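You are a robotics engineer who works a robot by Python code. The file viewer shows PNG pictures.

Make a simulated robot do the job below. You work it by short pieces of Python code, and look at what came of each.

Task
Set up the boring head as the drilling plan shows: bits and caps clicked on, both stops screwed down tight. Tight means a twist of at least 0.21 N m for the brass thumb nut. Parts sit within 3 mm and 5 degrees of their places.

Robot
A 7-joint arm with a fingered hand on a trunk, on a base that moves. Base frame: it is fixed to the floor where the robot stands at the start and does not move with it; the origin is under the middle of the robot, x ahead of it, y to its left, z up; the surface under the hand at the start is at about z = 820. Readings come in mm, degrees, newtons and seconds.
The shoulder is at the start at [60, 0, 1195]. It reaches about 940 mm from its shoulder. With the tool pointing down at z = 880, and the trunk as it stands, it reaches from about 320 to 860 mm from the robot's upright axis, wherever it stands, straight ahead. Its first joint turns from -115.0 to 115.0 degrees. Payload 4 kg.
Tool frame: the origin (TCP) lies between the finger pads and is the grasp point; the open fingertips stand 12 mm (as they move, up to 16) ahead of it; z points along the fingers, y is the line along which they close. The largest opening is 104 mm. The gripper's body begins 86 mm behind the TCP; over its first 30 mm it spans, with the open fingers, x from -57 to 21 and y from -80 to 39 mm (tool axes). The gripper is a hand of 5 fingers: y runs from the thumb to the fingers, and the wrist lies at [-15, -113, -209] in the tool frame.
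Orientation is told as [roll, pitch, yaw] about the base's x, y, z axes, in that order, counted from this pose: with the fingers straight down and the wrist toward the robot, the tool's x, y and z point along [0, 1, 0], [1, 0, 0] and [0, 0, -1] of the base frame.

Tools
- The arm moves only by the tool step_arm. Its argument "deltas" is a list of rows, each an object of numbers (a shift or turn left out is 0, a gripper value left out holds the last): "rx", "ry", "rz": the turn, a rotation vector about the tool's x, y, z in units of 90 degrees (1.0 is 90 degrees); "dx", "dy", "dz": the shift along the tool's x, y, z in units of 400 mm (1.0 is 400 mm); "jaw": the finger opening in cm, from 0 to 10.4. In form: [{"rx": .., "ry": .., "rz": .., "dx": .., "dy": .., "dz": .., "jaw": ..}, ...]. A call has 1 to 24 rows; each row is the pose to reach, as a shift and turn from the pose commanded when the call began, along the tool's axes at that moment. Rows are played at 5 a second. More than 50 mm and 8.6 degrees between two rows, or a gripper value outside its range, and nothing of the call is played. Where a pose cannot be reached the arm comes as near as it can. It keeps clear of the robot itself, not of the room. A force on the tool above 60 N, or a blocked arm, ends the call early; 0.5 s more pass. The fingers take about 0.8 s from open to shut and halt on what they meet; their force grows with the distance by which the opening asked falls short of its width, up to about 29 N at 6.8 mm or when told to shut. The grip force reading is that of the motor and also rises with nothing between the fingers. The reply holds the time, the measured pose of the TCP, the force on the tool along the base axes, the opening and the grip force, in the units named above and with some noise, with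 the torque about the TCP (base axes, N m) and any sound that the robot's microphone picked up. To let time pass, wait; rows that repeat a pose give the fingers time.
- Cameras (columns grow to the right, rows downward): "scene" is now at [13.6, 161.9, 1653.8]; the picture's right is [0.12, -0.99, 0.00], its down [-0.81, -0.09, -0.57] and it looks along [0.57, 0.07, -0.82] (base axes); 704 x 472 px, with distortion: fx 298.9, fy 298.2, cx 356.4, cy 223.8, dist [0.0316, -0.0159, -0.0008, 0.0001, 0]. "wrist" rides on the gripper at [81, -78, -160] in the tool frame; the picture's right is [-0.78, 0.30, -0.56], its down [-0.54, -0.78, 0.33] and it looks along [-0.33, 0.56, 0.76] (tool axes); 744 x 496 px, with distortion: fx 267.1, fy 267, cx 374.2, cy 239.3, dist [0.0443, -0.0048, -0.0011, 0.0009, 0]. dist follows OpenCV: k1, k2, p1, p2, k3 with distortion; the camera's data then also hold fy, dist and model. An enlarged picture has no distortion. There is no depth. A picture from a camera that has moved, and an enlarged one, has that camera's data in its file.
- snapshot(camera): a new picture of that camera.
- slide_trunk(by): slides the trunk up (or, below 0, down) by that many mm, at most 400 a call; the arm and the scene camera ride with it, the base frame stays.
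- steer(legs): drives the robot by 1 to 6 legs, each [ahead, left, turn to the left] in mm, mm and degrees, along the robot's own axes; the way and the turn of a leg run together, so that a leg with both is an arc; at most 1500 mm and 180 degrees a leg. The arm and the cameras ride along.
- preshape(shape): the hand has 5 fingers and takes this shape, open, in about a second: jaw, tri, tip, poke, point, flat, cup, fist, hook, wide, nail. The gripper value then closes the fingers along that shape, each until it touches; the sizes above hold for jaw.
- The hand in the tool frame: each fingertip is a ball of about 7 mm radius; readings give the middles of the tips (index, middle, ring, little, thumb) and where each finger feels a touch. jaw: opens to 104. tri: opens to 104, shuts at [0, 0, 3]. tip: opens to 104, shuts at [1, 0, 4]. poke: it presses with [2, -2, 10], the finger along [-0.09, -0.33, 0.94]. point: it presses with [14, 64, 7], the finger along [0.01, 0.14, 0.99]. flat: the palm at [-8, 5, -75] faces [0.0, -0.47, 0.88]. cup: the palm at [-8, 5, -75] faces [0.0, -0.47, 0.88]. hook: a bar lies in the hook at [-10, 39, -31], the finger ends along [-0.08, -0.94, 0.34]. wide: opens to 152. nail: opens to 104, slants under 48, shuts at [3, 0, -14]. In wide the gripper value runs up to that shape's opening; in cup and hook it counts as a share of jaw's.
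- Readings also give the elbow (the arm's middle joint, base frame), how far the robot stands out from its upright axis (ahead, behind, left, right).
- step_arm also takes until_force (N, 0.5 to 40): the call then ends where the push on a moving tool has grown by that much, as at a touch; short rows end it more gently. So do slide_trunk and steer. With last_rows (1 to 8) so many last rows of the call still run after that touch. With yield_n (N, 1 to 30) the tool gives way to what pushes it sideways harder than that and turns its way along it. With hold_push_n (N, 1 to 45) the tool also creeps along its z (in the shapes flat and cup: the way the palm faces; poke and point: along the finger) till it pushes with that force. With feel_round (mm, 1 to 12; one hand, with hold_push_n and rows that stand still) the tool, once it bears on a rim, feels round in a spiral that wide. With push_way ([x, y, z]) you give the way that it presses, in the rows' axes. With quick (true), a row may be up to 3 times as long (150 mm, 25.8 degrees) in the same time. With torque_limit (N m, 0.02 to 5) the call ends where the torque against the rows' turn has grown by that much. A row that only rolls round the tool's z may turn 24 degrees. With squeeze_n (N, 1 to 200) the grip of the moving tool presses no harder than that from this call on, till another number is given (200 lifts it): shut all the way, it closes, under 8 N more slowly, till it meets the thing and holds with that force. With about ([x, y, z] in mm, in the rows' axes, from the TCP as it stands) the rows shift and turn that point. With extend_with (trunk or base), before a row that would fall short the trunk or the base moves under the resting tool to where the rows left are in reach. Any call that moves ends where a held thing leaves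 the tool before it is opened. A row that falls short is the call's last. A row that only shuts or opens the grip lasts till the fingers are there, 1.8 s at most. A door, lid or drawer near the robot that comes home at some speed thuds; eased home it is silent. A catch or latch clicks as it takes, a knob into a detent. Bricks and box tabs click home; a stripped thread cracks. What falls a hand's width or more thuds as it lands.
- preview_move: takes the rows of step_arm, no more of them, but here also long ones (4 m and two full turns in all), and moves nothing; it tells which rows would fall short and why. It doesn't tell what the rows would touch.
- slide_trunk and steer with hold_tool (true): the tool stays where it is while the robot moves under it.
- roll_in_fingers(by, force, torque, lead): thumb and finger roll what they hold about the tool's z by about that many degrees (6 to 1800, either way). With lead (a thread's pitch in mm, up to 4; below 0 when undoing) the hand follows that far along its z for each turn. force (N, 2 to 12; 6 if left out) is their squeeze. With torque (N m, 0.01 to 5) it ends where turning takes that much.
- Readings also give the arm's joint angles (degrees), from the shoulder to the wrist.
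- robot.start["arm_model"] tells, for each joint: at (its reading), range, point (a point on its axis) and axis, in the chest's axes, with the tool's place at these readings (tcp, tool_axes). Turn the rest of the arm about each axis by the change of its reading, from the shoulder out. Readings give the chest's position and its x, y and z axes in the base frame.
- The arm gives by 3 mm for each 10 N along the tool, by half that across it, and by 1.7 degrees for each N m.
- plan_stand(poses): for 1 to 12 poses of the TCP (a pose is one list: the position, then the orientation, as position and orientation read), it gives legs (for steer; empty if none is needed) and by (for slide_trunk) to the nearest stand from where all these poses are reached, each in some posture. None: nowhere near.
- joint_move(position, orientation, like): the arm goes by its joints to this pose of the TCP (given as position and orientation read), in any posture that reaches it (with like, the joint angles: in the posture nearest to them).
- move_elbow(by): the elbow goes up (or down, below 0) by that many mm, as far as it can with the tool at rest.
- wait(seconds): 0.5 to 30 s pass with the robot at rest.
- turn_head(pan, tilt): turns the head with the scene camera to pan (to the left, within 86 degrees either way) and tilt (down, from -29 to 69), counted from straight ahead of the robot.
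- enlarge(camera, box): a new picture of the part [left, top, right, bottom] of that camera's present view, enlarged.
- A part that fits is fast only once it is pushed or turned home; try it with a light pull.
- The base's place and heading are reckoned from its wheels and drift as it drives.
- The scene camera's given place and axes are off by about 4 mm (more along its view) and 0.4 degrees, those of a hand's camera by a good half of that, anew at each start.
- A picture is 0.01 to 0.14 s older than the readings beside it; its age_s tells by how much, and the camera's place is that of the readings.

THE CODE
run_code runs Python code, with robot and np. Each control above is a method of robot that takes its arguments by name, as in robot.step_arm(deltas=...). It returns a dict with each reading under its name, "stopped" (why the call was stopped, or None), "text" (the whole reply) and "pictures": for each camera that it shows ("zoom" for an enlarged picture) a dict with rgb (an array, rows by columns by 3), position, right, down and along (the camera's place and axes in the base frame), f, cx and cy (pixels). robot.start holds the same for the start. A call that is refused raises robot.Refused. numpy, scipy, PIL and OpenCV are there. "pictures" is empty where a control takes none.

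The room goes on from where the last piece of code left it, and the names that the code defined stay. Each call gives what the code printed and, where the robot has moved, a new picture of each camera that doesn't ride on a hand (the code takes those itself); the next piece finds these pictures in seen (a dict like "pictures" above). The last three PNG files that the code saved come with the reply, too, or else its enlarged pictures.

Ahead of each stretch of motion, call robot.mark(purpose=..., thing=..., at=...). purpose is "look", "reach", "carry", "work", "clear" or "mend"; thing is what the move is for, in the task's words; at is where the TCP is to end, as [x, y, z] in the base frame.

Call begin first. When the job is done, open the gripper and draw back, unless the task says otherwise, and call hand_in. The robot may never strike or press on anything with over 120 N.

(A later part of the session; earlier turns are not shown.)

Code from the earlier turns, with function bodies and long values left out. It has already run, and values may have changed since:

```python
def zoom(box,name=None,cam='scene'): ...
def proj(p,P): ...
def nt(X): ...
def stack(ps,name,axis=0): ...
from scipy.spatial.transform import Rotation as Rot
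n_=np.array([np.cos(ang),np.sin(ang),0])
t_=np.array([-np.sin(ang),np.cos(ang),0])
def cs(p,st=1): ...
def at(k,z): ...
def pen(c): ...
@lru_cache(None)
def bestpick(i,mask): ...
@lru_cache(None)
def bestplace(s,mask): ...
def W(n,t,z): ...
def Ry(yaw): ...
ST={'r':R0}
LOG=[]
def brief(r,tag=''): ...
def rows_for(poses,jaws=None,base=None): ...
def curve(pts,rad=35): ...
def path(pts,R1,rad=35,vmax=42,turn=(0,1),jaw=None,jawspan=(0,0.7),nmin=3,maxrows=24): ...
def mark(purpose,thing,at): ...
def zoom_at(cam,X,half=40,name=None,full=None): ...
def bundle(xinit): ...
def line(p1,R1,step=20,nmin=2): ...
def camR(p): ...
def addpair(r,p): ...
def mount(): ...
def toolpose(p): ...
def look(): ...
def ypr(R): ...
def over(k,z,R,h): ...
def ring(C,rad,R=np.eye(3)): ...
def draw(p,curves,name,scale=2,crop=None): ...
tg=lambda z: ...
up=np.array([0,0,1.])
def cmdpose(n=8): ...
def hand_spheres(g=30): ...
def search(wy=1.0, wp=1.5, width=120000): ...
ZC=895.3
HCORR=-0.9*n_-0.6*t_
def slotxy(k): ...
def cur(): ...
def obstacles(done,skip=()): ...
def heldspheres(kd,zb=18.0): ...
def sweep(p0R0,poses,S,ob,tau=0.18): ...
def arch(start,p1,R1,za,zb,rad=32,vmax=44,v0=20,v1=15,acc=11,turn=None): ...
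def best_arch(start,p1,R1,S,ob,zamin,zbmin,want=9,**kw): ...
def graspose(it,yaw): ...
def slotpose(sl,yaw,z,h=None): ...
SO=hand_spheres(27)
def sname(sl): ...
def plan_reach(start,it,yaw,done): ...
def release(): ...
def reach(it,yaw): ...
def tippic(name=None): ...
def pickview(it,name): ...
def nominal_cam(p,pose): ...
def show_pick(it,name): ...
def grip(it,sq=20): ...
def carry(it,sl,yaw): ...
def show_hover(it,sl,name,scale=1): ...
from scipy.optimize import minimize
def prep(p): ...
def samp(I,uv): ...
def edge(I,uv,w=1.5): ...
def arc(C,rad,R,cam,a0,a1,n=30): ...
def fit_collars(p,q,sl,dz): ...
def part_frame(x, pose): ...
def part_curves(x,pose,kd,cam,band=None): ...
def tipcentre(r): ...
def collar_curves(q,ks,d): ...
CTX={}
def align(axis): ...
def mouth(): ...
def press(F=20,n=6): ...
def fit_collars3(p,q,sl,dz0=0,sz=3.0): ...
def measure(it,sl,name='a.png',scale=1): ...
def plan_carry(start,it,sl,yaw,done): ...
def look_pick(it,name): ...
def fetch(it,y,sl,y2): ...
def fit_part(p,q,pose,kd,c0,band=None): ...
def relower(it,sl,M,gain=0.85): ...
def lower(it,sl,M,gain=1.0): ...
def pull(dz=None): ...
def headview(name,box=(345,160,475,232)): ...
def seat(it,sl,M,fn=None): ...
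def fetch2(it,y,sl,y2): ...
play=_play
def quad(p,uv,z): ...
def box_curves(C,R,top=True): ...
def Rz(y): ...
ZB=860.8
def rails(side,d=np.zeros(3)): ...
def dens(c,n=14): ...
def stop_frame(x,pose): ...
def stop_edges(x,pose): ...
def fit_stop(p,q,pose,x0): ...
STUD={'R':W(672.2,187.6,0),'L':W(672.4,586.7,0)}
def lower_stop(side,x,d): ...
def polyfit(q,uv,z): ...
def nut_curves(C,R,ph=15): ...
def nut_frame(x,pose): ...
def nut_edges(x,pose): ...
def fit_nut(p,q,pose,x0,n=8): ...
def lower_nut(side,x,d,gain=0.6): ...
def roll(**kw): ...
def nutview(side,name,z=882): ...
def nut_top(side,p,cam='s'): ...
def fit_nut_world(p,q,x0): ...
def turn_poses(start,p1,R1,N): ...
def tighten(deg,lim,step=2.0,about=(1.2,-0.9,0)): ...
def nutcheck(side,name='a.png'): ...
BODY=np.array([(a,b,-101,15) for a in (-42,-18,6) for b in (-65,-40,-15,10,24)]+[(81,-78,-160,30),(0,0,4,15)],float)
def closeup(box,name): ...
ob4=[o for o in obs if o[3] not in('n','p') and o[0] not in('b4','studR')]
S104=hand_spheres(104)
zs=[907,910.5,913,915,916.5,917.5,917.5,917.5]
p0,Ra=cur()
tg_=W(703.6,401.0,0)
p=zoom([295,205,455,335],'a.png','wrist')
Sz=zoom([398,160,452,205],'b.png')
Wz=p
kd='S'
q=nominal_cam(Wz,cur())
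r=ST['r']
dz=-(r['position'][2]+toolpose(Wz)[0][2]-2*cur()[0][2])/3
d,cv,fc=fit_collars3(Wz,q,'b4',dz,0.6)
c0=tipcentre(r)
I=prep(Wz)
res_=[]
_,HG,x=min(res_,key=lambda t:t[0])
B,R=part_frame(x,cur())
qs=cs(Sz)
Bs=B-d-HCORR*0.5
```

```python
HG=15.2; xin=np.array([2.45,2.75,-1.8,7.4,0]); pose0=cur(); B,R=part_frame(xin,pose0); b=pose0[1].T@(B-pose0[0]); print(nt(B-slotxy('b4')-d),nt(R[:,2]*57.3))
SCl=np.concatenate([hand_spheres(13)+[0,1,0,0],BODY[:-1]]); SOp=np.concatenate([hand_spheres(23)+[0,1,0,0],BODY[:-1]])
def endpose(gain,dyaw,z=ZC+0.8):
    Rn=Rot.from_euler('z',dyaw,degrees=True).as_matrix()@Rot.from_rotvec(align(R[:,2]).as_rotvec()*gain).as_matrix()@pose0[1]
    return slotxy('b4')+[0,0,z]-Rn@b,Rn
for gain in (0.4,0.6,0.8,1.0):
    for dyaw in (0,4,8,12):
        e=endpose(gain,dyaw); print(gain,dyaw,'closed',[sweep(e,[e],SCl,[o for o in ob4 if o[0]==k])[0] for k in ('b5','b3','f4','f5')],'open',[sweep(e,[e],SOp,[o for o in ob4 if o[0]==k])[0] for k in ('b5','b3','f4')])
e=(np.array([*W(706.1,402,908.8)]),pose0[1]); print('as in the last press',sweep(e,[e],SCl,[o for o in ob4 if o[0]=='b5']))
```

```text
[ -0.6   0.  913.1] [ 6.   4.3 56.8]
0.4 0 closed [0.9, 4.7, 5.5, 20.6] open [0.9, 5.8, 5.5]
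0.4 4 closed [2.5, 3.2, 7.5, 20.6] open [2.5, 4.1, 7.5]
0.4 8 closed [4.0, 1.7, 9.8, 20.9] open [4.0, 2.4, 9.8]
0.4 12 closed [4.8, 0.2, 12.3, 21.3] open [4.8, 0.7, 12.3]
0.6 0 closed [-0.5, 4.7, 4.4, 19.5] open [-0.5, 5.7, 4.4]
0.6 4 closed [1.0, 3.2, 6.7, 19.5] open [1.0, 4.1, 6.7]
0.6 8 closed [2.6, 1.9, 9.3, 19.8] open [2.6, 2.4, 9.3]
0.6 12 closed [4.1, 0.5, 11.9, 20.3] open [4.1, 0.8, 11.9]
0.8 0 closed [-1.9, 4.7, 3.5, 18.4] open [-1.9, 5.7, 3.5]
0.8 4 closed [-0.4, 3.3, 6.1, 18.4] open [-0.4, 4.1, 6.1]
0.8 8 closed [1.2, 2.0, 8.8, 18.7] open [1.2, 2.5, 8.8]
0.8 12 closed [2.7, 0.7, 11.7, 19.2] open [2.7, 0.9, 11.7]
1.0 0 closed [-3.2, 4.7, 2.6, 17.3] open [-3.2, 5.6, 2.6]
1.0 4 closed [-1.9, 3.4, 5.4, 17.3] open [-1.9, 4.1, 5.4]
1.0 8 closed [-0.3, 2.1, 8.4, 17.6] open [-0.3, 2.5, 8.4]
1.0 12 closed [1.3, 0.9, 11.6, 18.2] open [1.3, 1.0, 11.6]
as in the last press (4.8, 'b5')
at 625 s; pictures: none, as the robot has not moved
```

```python
Qv=align(R[:,2]).as_rotvec()*0.5; pin=slotxy('b4')+d*[1,1,0]
def posef(f,z):
    Rn=Rot.from_euler('z',6*f,degrees=True).as_matrix()@Rot.from_rotvec(Qv*f).as_matrix()@pose0[1]; Bn=B*(1-f)+pin*f; Bn[2]=z; return Bn-Rn@b,Rn
poses=[posef(0.4,B[2]-0.3),posef(0.8,B[2]-0.8),posef(1,B[2]-1.5),posef(1,ZC+15.5)]+[posef(1,ZC+h) for h in (14,12,9.5,7,4.5,1.5,-1.5,-4)]
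CTX.update(it='OS1',sl='b4',b=b); mark('mend','short orange bit back onto back spindle 4',posef(1,ZC)[0])
r=play(poses,None,'lower',until_force=5); print('mouth',mouth(),r['fingertips'],[l for l in r['text'].split('\n') if l.startswith('touch')])
Wz=zoom([295,205,455,335],'a.png','wrist'); Sz=zoom([398,165,452,210],'b.png')
```

```text
lower   t=627.3 [704.1 400.9 916.5] -cmd [ 0.3  0.5 -1.3] rpy [-2.3 -3.6 32.2] F [ 0.5 -0.8 -3.6] gap 8.6 grip 17.3 ["stopped in row 11: the force on the tool changed by as much as was asked; the commanded pose now lies on the row's line, as far along as the tool got"] 
mouth 6.112760177204109 [[9.8, 13.8, 4.1], [-9.6, 8.2, 3.6], [-24.8, -3.8, -66.8], [-37.3, -4.0, -70.3], [-0.3, -11.4, 2.0]] ['touch: [[9.5, 9.6, 2.5], [-3.7, 6.7, 2.0], -, -, [0.4, -5.8, 1.2]]']
at 627 s; pictures: scene, a.png, b.png
```

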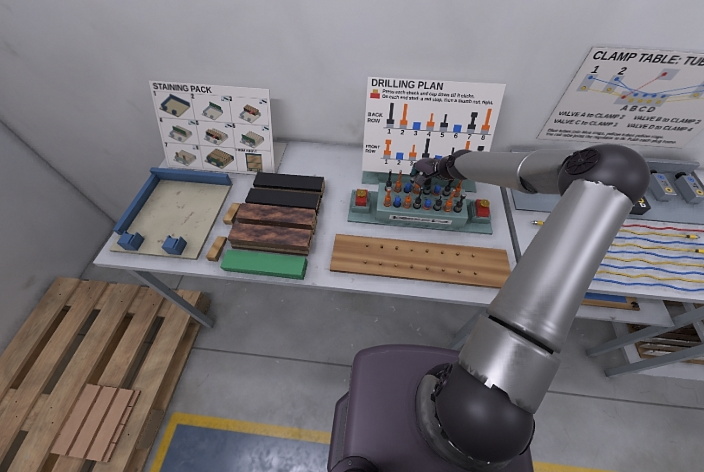

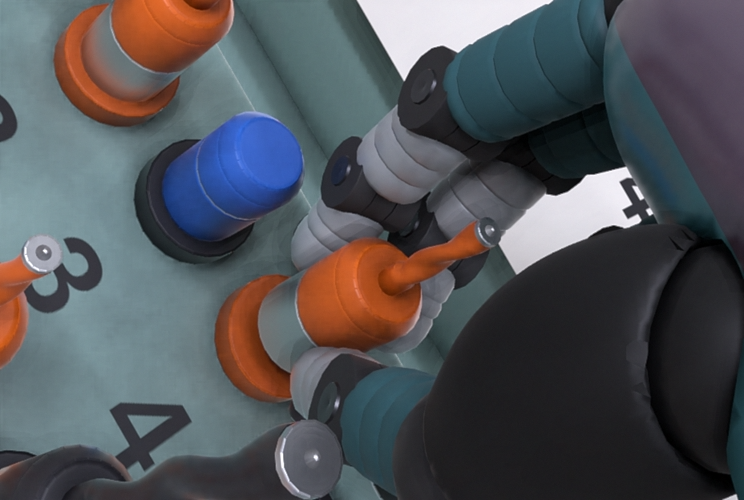

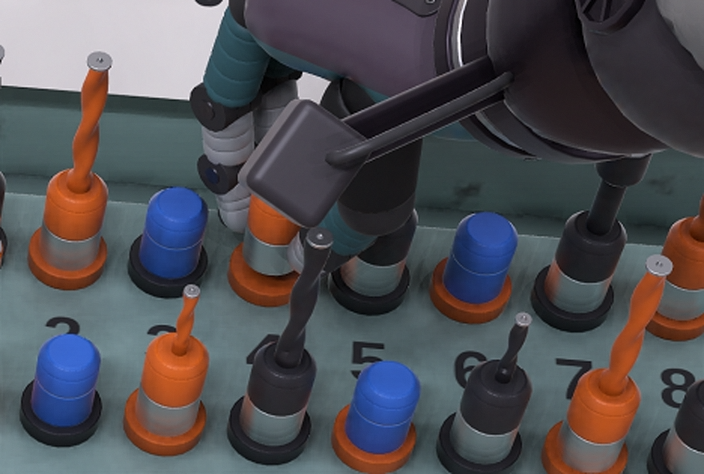

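```python
p0,Ra=cur(); mark('mend','press the short orange bit till it clicks',p0-6*up)
r=play([(p0,Ra)]*6,None,'press',hold_push_n=13,push_way=[float(v) for v in Ra.T@(-up)],squeeze_n=14); print('mouth',mouth(),nt(np.array(r['force'])),r['fingertips'],[l for l in r['text'].split('\n') if l.startswith('touch')])
Wz=zoom([295,205,455,335],'a.png','wrist'); Sz=zoom([398,165,452,210],'b.png')
```

```text
press   t=628.7 [705.6 400.6 912.1] -cmd [1.8 0.3 6.9] rpy [-2.4 -3.9 32.2] F [-2.4 -2.4  8.1] gap 10.0 grip 14.5  
mouth 1.712068172552108 [-1.5 -2.7 11.8] [[8.4, 13.3, 5.2], [-9.6, 8.2, 3.6], [-24.8, -3.8, -66.8], [-37.3, -4.0, -70.3], [-0.2, -11.4, 1.7]] ['touch: [[7.2, 9.7, 2.6], [-3.6, 7.4, 3.1], -, -, [0.4, -6.8, 2.6]]']
at 629 s; pictures: scene, a.png, b.png
```

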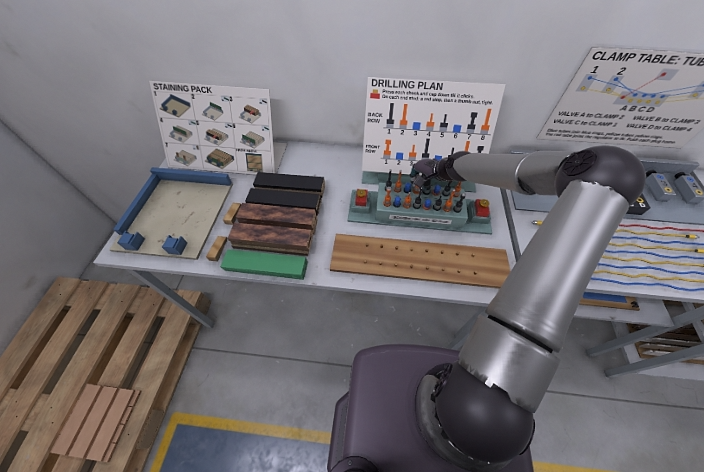

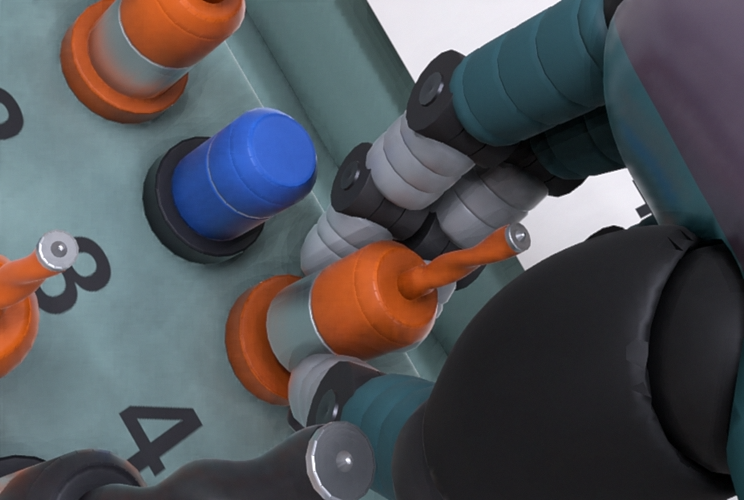

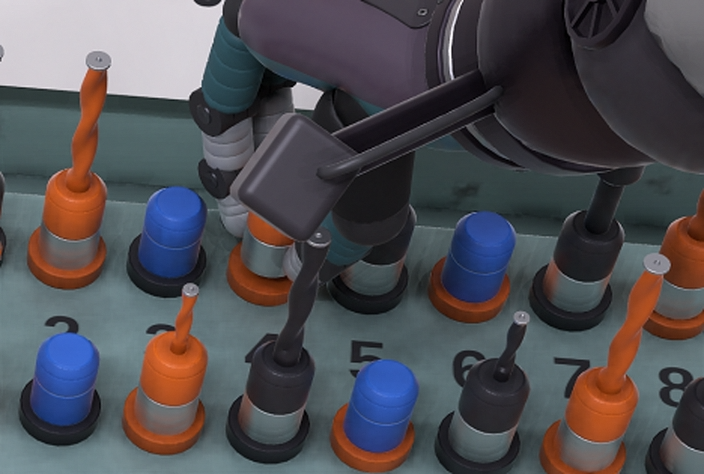

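```python
p0,Ra=cur(); HG=26.0
RB=Ry(27)@Rot.from_euler('y',-1.5,degrees=True).as_matrix()@Rot.from_euler('x',-3.5,degrees=True).as_matrix(); print('lean (n,t) deg',nt(-RB[:,2]*57.3),'now',nt(-Ra[:,2]*57.3))
cB=slotxy('b4')+0.8*n_+0.6*t_
gB=cB+[0,0,ZC+5.2+HG]-RB@np.array([0.2,1.0,0])*[1,1,0]
for z in (0,-5,-9):
    e=(gB+z*up,RB); print(z,[sweep(e,[e],SO,[o for o in ob4 if o[0]==k])[0] for k in ('b5','b3','f4','b2')])
assert (-RB[:,2])@n_<0
mark('mend','new, higher grip on the short orange bit',gB)
r=play([(p0+5.5*up,Ra)],[2.6],'open')
st=cur(); rv=Rot.from_matrix(st[1].T@RB).as_rotvec()
r=play([(st[0]+(gB-st[0])*f,st[1]@Rot.from_rotvec(rv*g).as_matrix()) for f,g in ((0.25,0.2),(0.6,0.55),(0.88,0.9),(1,1))],None,'regrip'); print(r['fingertips'],r['joint angles'])
def measure2(name='a.png'):
    """pose of the back 4 bit in the work's frame, from the hand camera"""
    p=zoom([295,205,455,335],None,'wrist'); q=nominal_cam(p,cur()); r=ST['r']; dz=-(r['position'][2]+toolpose(p)[0][2]-2*cur()[0][2])/3
    d,cv,fc=fit_collars3(p,q,'b4',dz,0.6); I=prep(p)
    def fr(x):
        ax=np.tan(np.radians(x[3]))*n_+np.tan(np.radians(x[4]))*t_+up; ax/=np.linalg.norm(ax); e1=np.cross(t_,ax); e1/=np.linalg.norm(e1)
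        return slotxy('b4')+d+x[0]*n_+x[1]*t_+[0,0,ZC+x[2]],np.stack([e1,np.cross(ax,e1),ax],1)
    def cvs(x):
        B,R=fr(x); return [arc(B+R[:,2]*0.3,9.5,R,q['position'],-70,50),arc(B+R[:,2]*14.25,9.5,R,q['position'],-70,40),arc(B+R[:,2]*55.3,2.5,R,q['position'],0,350,40)]
    f=lambda x:-sum(edge(I,proj(q,c)).sum() for c in cvs(x))+0.5*np.sum(x[:2]**2)/0.4**2
    G=sorted([(f(np.array([0,0,h,a,b])),h,a,b) for h in np.arange(0,9,1.0) for a in np.arange(-8,8.1,1) for b in np.arange(-8,8.1,1)])
    s=min((minimize(f,[0,0,*g[1:]],method='Nelder-Mead',options=dict(xatol=0.03,fatol=0.01,initial_simplex=np.array([0,0,*g[1:]])+np.vstack([np.zeros(5),np.eye(5)*0.4]))) for g in G[:8]),key=lambda s:s.fun)
    B,R=fr(s.x); print('   off',nt(d),'mouth offset, height, lean (n,t)',s.x,'score %.0f'%s.fun,'centre at fingertips, tool frame',cur()[1].T@(B+R[:,2]*((cur()[0][2]-3.5-B[2]))-cur()[0]))
    draw(q,[(c,(0,255,0)) for c in cv]+[(c,(255,255,0)) for c in cvs(s.x)],name,1); return dict(d=d,x=s.x,B=B,R=R)
M4=measure2(); zoom([398,160,452,205],'b.png');
```

```text
lean (n,t) deg [-3.8 -0.3 57.2] now [-4.4  0.  57.1]
0 [11.2, 6.1, 9.8, 30.5]
-5 [7.8, 5.4, 8.5, 30.0]
-9 [5.7, 5.2, 7.4, 29.8]
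open    t=629.5 [705.3 402.4 910.6] -cmd [ 1.5  2.1 -0.1] rpy [-2.3 -3.8 32.3] F [-0.1 -0.1  1.4] gap 20.8 grip 0.1  
regrip  t=631.5 [706.4 402.4 926.6] -cmd [ 1.9 -0.7  0.1] rpy [-1.5 -3.3 26.9] F [-0.5 -0.4 -0.6] gap 25.9 grip 0.0  
[[7.5, 19.8, 4.7], [-9.7, 19.3, 4.2], [-25.8, -6.5, -54.6], [-36.6, -8.0, -62.3], [0.3, -20.8, 2.5]] [23.6, 61.6, 32.1, 80.5, -18.4, 9.2, -25.8]
   off [-0.3  0.7  0.8] mouth offset, height, lean (n,t) [-0.27 -0.06  3.58  4.35 -0.21] score -55 centre at fingertips, tool frame [0.06 1.14 3.64]
at 631 s; pictures: scene, a.png, b.png
```

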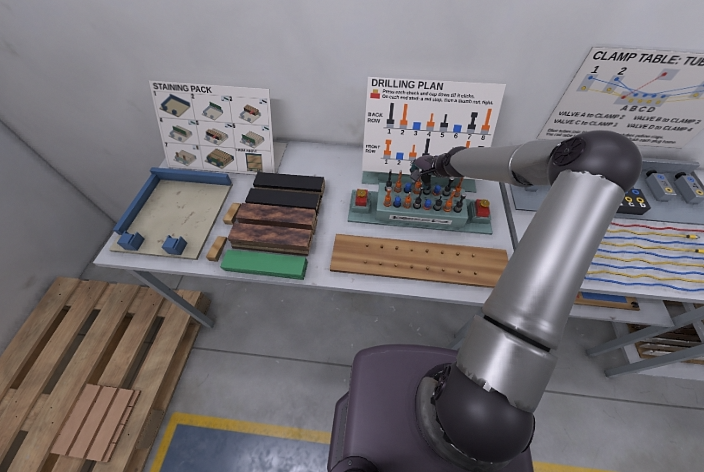

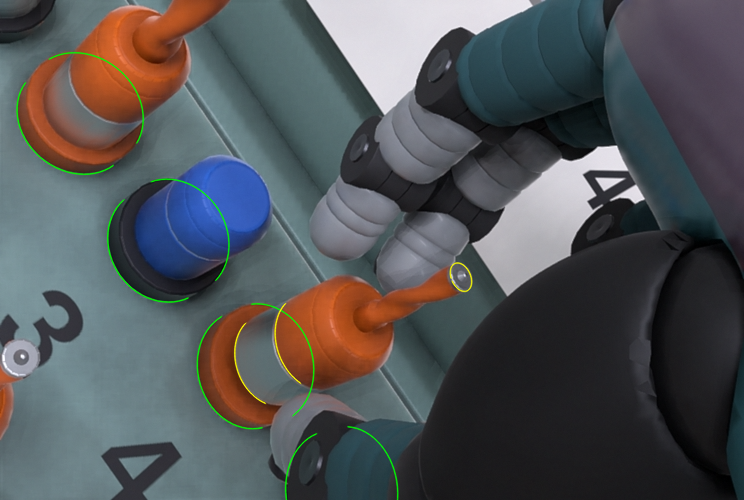

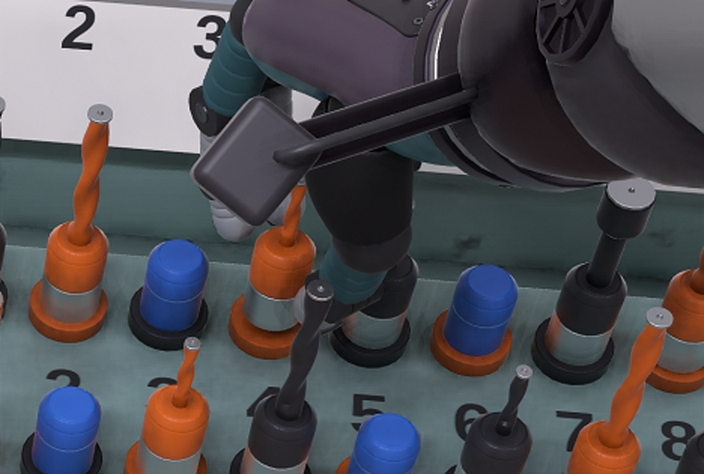

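```python
r=play([(cur()[0]-0.7*up,cur()[1])],[0.0],'grip',squeeze_n=19); print([r['fingertips'][i] for i in (0,1,4)],[l for l in r['text'].split('\n') if l.startswith('touch')])
M4=measure2()
```

```text
grip    t=633.1 [704.6 402.7 924.3] -cmd [ 0.2 -0.4 -1.5] rpy [-1.5 -3.2 26.9] F [-1.  -1.9 -0.2] gap 10.9 grip 19.0  
[[9.6, 12.6, 4.2], [-9.0, 9.6, 2.7], [-0.4, -13.3, 3.1]] ['touch: [[6.7, 9.5, 3.4], [-5.5, 5.9, 3.1], -, -, [0.6, -8.6, 3.5]]']
   off [0.2 1.5 1.1] mouth offset, height, lean (n,t) [-0.19 -0.13  3.53  3.39  0.45] score -59 centre at fingertips, tool frame [0.93 1.67 3.63]
at 633 s; pictures: scene, a.png
```

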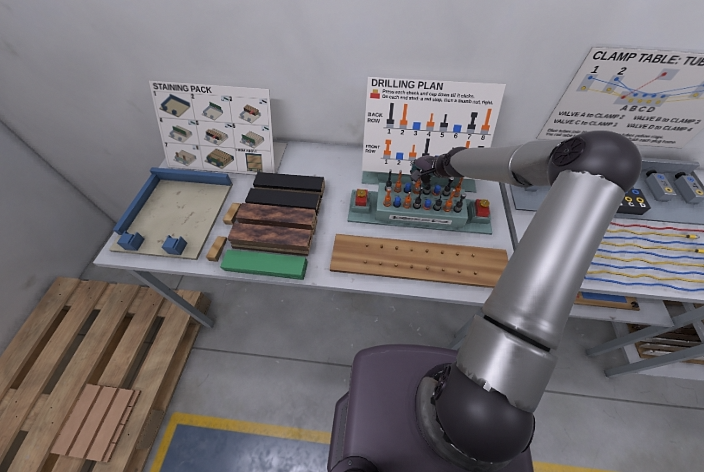

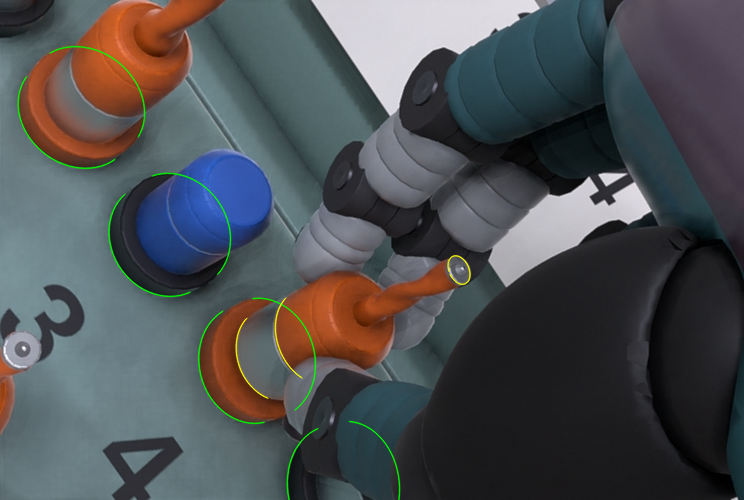

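```python
p0,Ra=cur(); piv=M4['B']+3*up; Qv=align(M4['R'][:,2]).as_rotvec()*0.85
def sw(f):
    Q=Rot.from_rotvec(Qv*f).as_matrix(); return piv+Q@(p0-piv)-0.9*f*n_,Q@Ra
e=(sw(1)[0]-6*up,sw(1)[1]); print([sweep(e,[e],SCl,[o for o in ob4 if o[0]==k])[0] for k in ('b5','b3','f4')])
CTX.update(b=Ra.T@(M4['B']-M4['d']*[0,0,1]+[0,0,p0[2]-ST['r']['position'][2]]-p0))
mark('mend','press the short orange bit till it clicks',e[0])
r=play([sw(0.6)]+[sw(1)]*7,None,'press',hold_push_n=16.5,push_way=[float(v) for v in Ra.T@(-up)]); print(nt(np.array(r['force'])),[r['fingertips'][i] for i in (0,1,4)],[l for l in r['text'].split('\n') if l.startswith('touch')])
M4=measure2()
```

```text
[4.5, 2.9, 3.2]
press   t=634.8 [703.9 401.5 919.6] -cmd [ 0.5 -1.7  8.7] rpy [-2.8 -6.4 26.8] F [-3.4 -3.1 12.9] gap 10.7 grip 19.3 ['heard: snap'] 
[-2.9 -3.8 15. ] [[8.4, 12.7, 3.9], [-9.0, 9.6, 2.7], [-0.4, -13.3, 3.1]] ['touch: [[6.7, 9.1, 2.9], [-6.1, 6.5, 3.4], -, -, [-0.9, -8.6, 3.1]]']
   off [-1.2  1.8 -7. ] mouth offset, height, lean (n,t) [-0.17  0.05 -0.59  2.25 -0.57] score -55 centre at fingertips, tool frame [1.25 0.77 3.57]
at 635 s; pictures: scene, a.png
```

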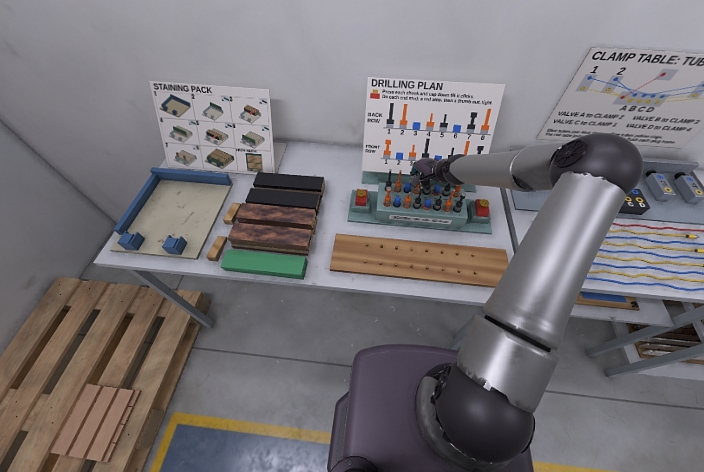

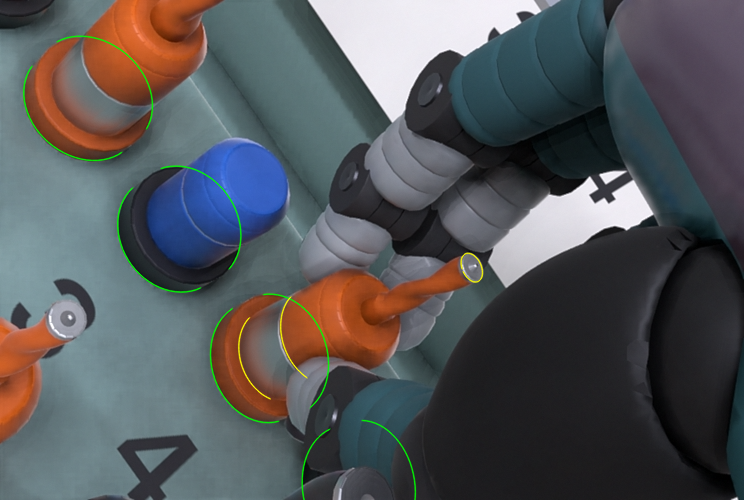

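```python
p0,Ra=cur(); mark('work','check the short orange bit with a light pull',p0+11.5*up)
r=play([(p0+z*up,Ra) for z in (5,9.5,11.5,11.5)],None,'pull',squeeze_n=13); print(nt(np.array(r['force'])),[r['fingertips'][i] for i in (0,1,4)])
M4=measure2()
if 'pop' not in r['text'] and r['force'][2]<-2 and M4['x'][2]<2:
    mark('clear','short orange bit',cur()[0]); r=play([(cur()[0]-1.5*up,cur()[1])],[2.6],'open'); print([r['fingertips'][i] for i in (0,1,4)]); M4=measure2('b.png')
```

```text
pull    t=635.9 [703.5 401.4 920.6] -cmd [ 0.1 -1.8 -1.8] rpy [-2.7 -6.  26.8] F [ 2.1 -2.6 -0.8] gap 10.8 grip 13.4  
[ 2.1 -2.6 -0.8] [[9.1, 13.2, 4.0], [-9.2, 9.9, 3.5], [-0.1, -13.4, 2.9]]
   off [-0.1  2.1  1.7] mouth offset, height, lean (n,t) [-0.22 -0.06 -0.5   2.02 -0.59] score -54 centre at fingertips, tool frame [0.92 1.76 3.69]
at 636 s; pictures: scene, a.png
```

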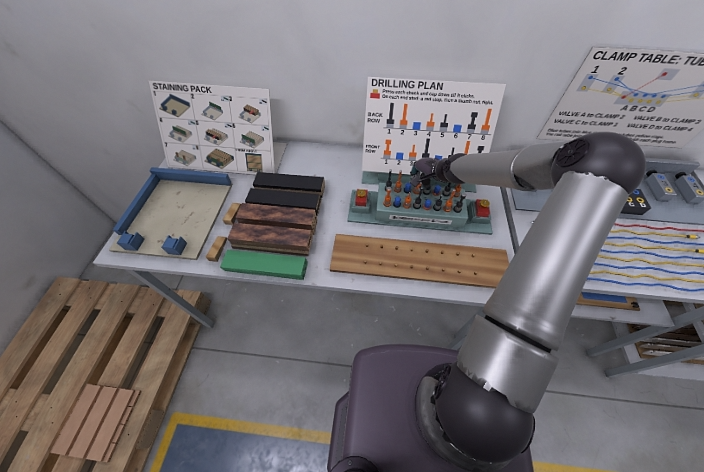

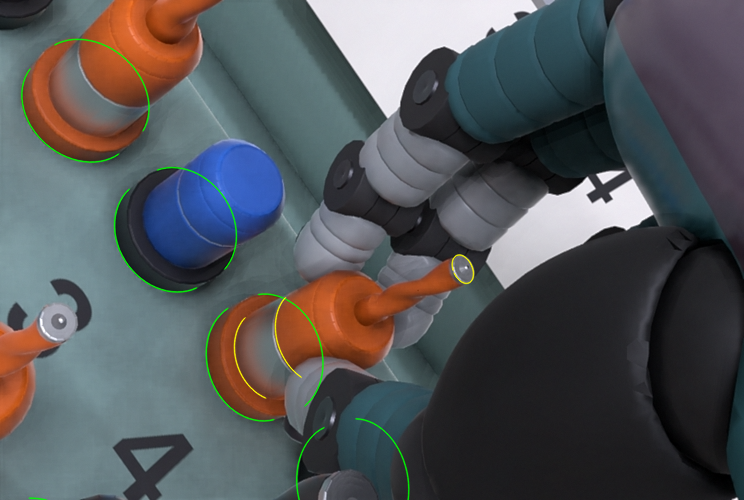

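```python
p0,Ra=cur(); mark('work','check the short orange bit with a light pull',p0+1.9*up)
r=play([(p0+z*up,Ra) for z in (1.4,1.9,1.9)],None,'pull'); print(nt(np.array(r['force'])),[r['fingertips'][i] for i in (0,1,4)])
M4=measure2()
if 'pop' not in r['text'] and M4['x'][2]<1.5:
    mark('clear','short orange bit',cur()[0]); r=play([(cur()[0]-1.5*up,cur()[1])],[2.6],'open'); print([r['fingertips'][i] for i in (0,1,4)]); M4=measure2('b.png')
```

```text
pull    t=636.6 [703.8 401.6 920.7] -cmd [ 0.5 -1.7 -3.6] rpy [-2.7 -5.9 26.9] F [ 0.2 -3.4 -1.2] gap 10.2 grip 13.1  
[ 0.2 -3.4 -1.2] [[9.1, 13.2, 4.0], [-9.9, 9.6, 5.0], [-0.1, -13.6, 3.0]]
   off [0.4 1.7 2.9] mouth offset, height, lean (n,t) [-0.24 -0.11 -0.54  1.69 -0.34] score -56 centre at fingertips, tool frame [0.51 1.92 3.72]
open    t=637.5 [703.5 405.1 922.8] -cmd [ 0.2  1.9 -0. ] rpy [-2.7 -6.1 27. ] F [ 1.4 -0.4 -0.2] gap 25.8 grip 0.0  
[[9.0, 19.5, 4.3], [-9.0, 20.9, 3.6], [0.2, -20.4, 2.7]]
   off [ 0.1 -0.2  0.1] mouth offset, height, lean (n,t) [-0.18 -0.1  -0.52  1.65 -0.3 ] score -52 centre at fingertips, tool frame [-1.09  0.88  3.68]
at 638 s; pictures: scene, a.png, b.png
```

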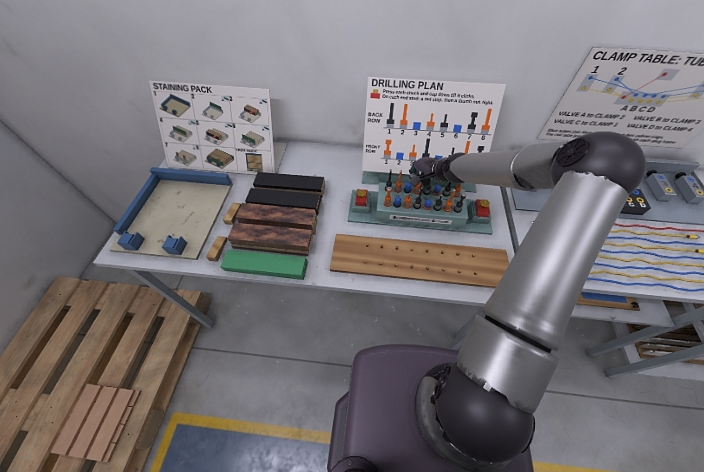

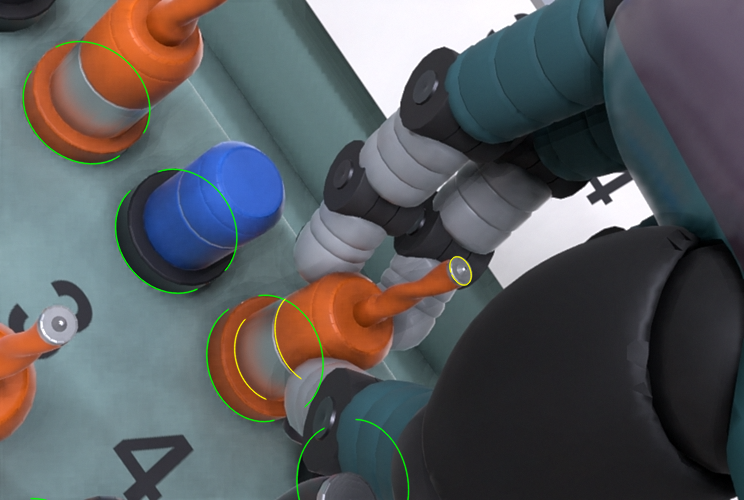

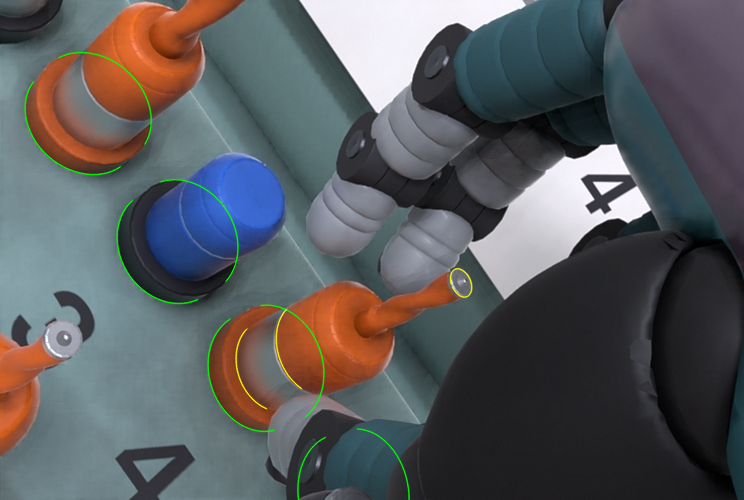

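```python
p0,Ra=cur(); home=W(520,290,1110)
ps,_=path([np.array([p0[0],p0[1],1045]),home],Ry(20),rad=45,vmax=36,turn=(0.35,1.0),nmin=12)
k=next(i for i,(p,R) in enumerate(ps) if p[2]>1010); jaws=[None]*k+[10.4]*(len(ps)-k)
print(len(ps),k,sweep(cur(),ps,np.concatenate([SO,BODY[:-1]]),ob4),sweep(ps[k],ps[k+1:],S104,ob4),robot.preview_move(deltas=rows_for(ps))['text'][:22])
mark('clear','boring head',home); r=play(ps,jaws,'clear'); print([l for l in r['text'].split('\n') if l.startswith(('heard','touch'))])
headview('a.png',(342,158,500,234)); closeup((376,166,432,216),'b.png'); closeup((418,168,474,220),'c.png');
```

```text
13 3 (4.7, 'b3') (28.3, 'f4') every row is in reach

clear   t=640.6 [ 519.3  290.8 1111.4] -cmd [-0.7  0.8  1.4] rpy [ 0.  -0.2 19.9] F [ 0.7  0.3 -0.8] gap 97.6 grip 0.1  
[]
at 643 s; pictures: scene, a.png, b.png, c.png
```

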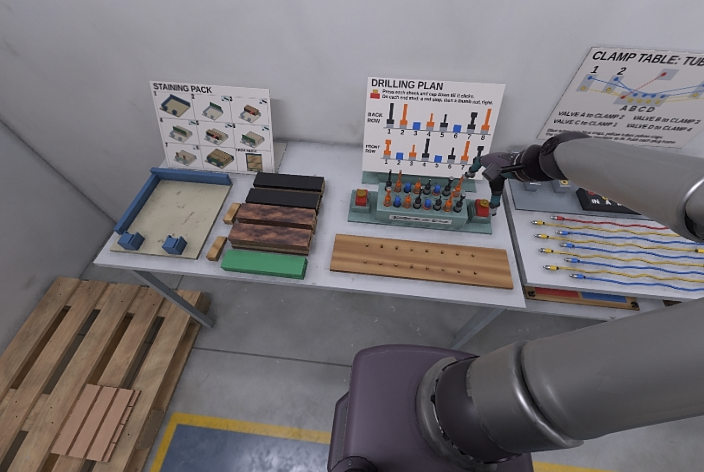

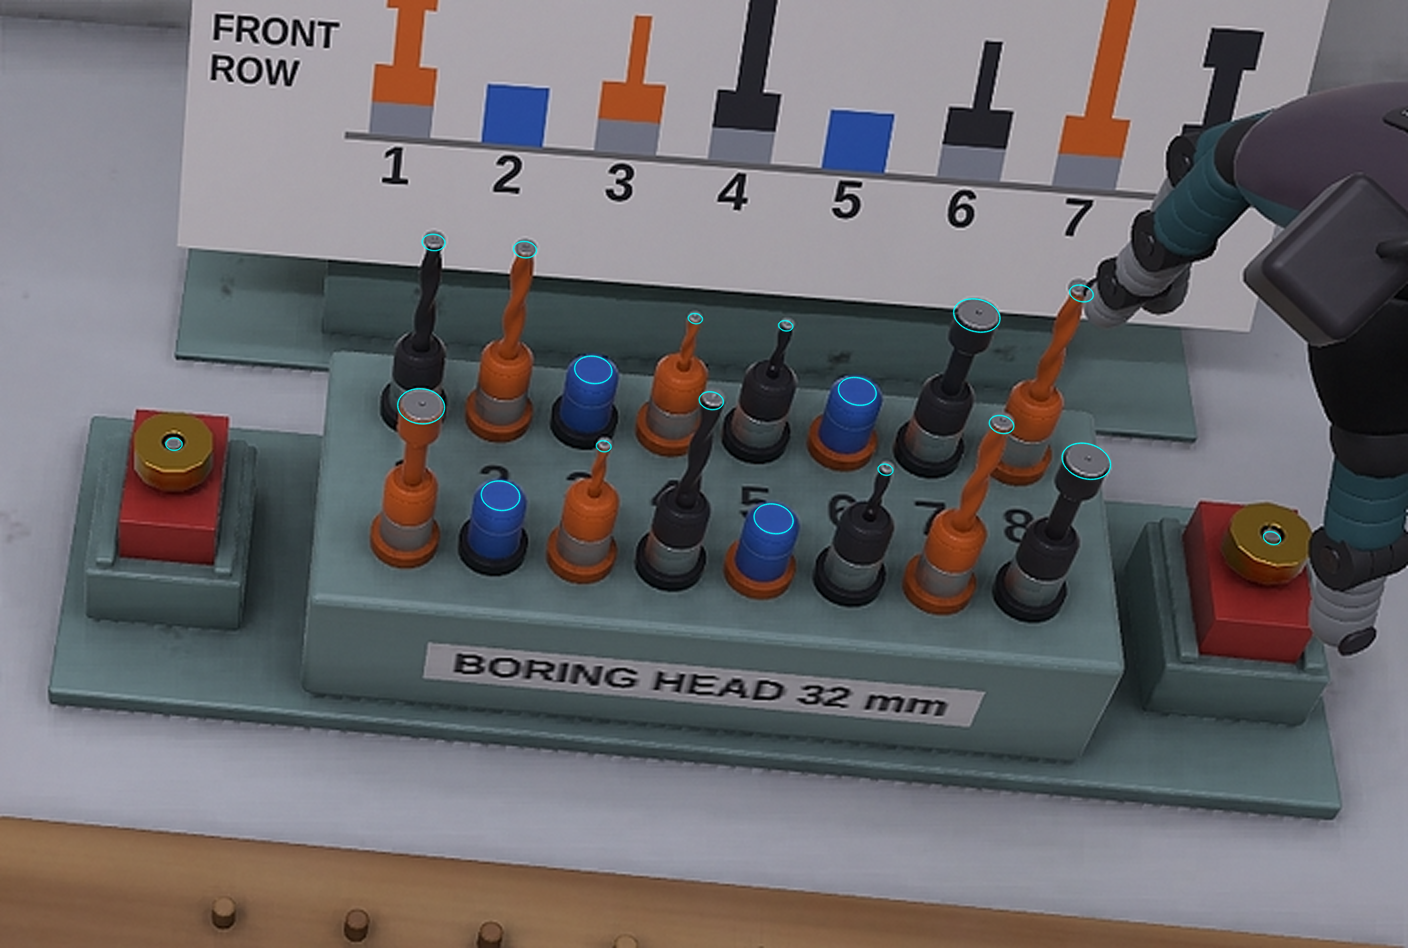

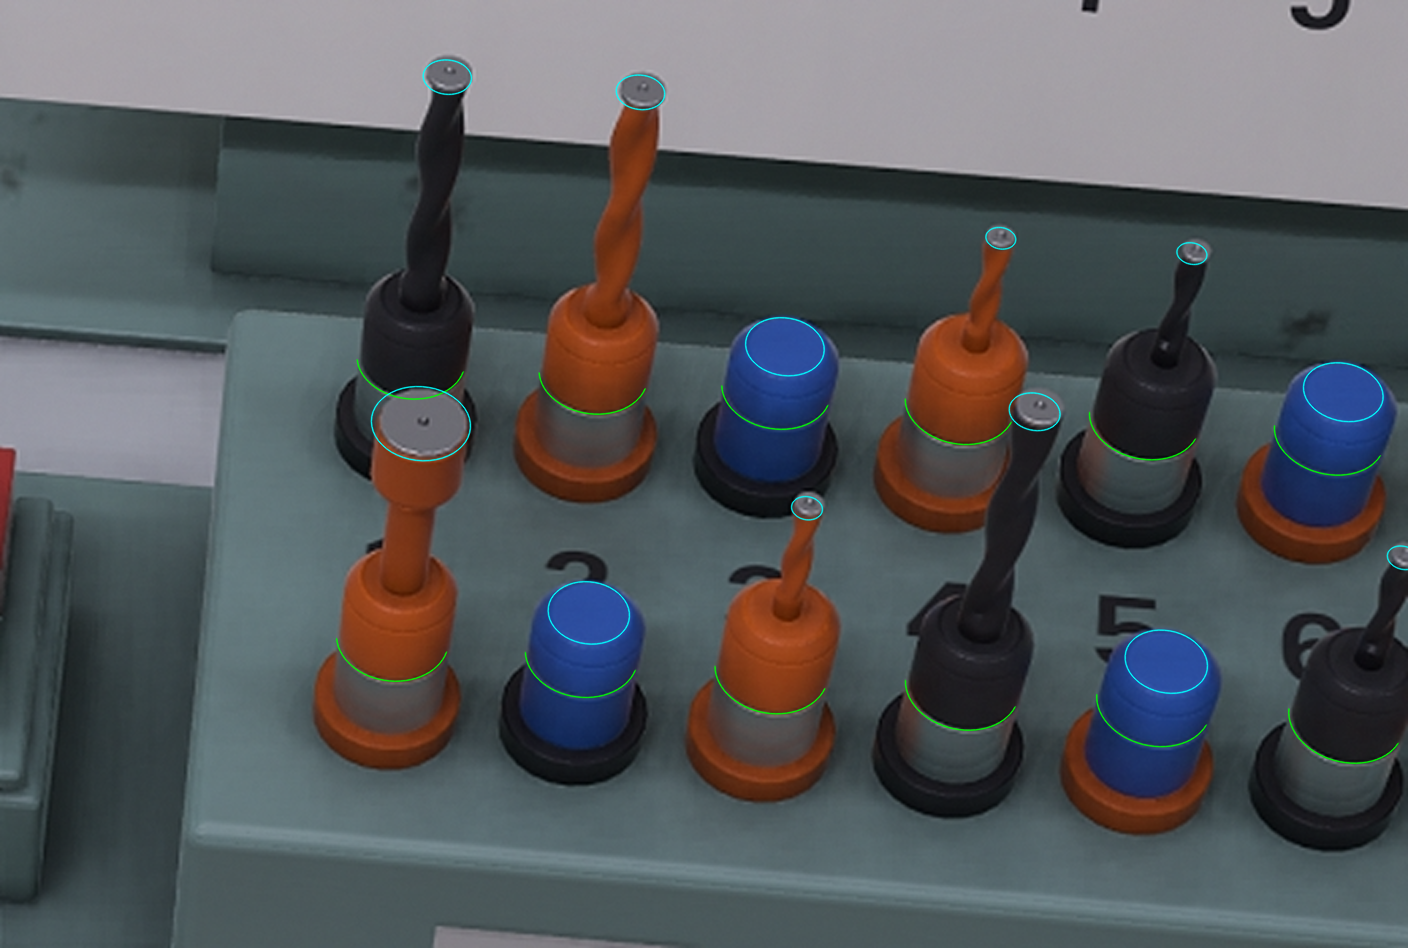

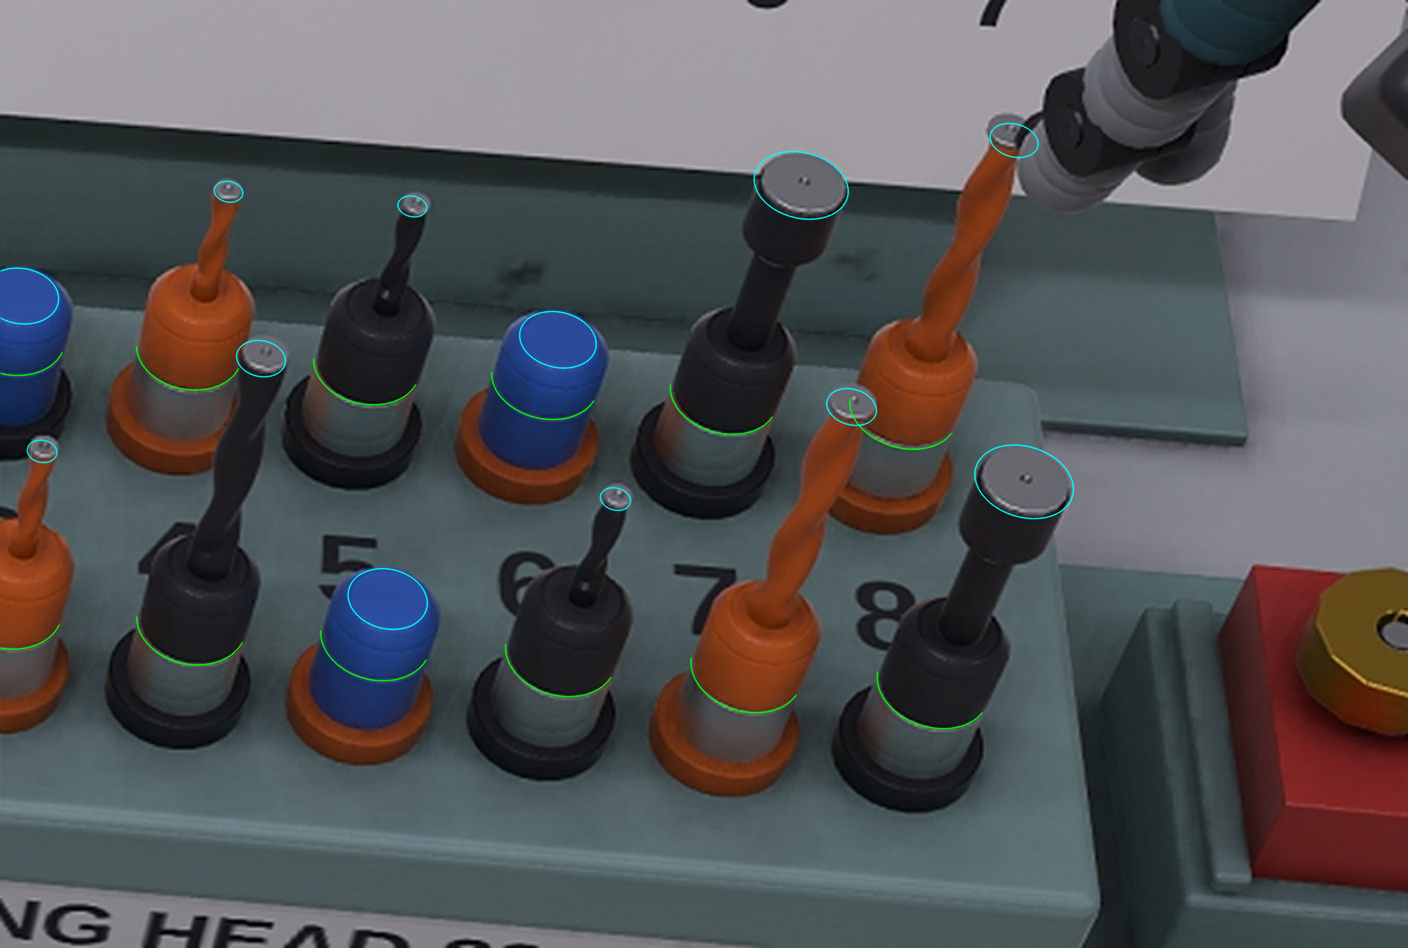

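```python
ims=[]
for side,box in (('L',[347,184,377,212]),('R',[467,194,497,222])):
    p=zoom(box); z,ph,s,q=nut_top(side,p); print(side,'nut top %.1f flats %.1f'%(z,ph))
    ims.append(draw(q,[(c,(0,255,0)) for c in nut_curves(STUD[side]+0.5*n_+0.4*t_+[0,0,z-15.3],Rz(ph))[:1]]+[(box_curves(STUD[side]+0.5*n_+0.4*t_+[0,0,ZB],Rz(0))[1],(255,255,0))],None,1)[:,100:620])
stack(ims,'a.png',1); zoom([335,72,515,235],'b.png')
print([(l[0],l[1]['time'],x) for l in LOG for x in l[1]['text'].split('\n') if x.startswith('heard') and 'snap' not in x], 'max force',max(np.linalg.norm(l[1]['force']) for l in LOG).round(1))
```

```text
L nut top 897.8 flats 6.0
R nut top 898.2 flats 13.5
[('lift', 624.6, 'heard: pop')] max force 20.0
at 649 s; pictures: a.png, b.png
```

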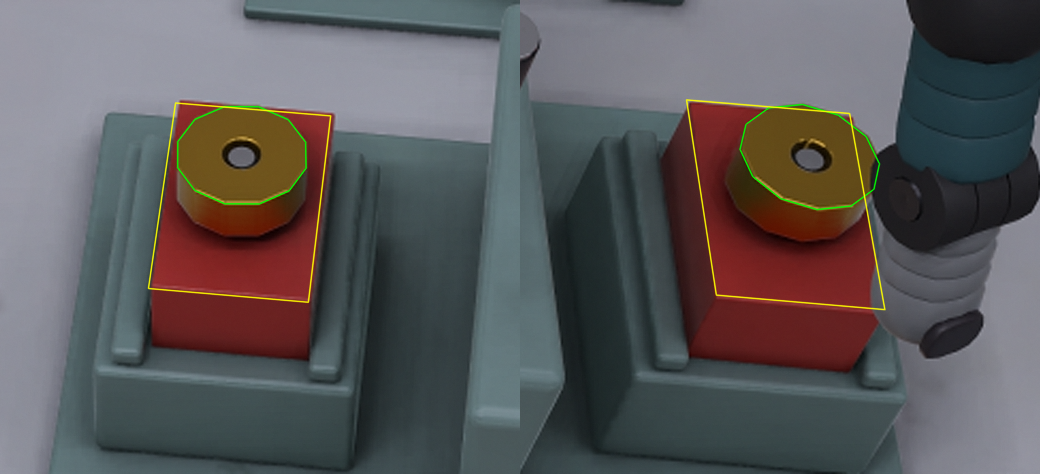

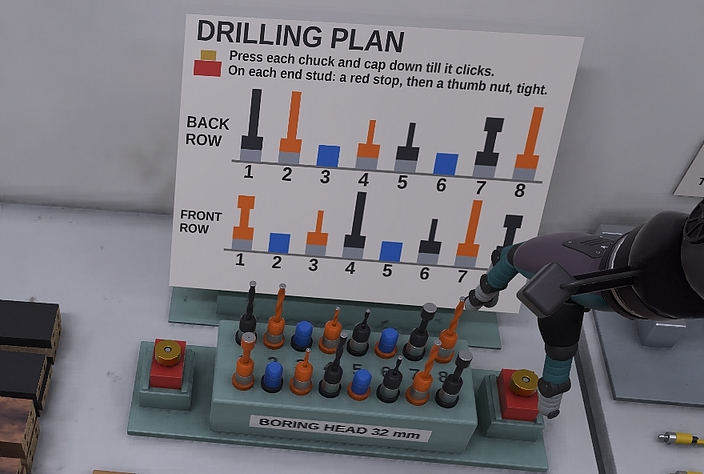

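Request:
hand_in()

```text
Handed in.
```

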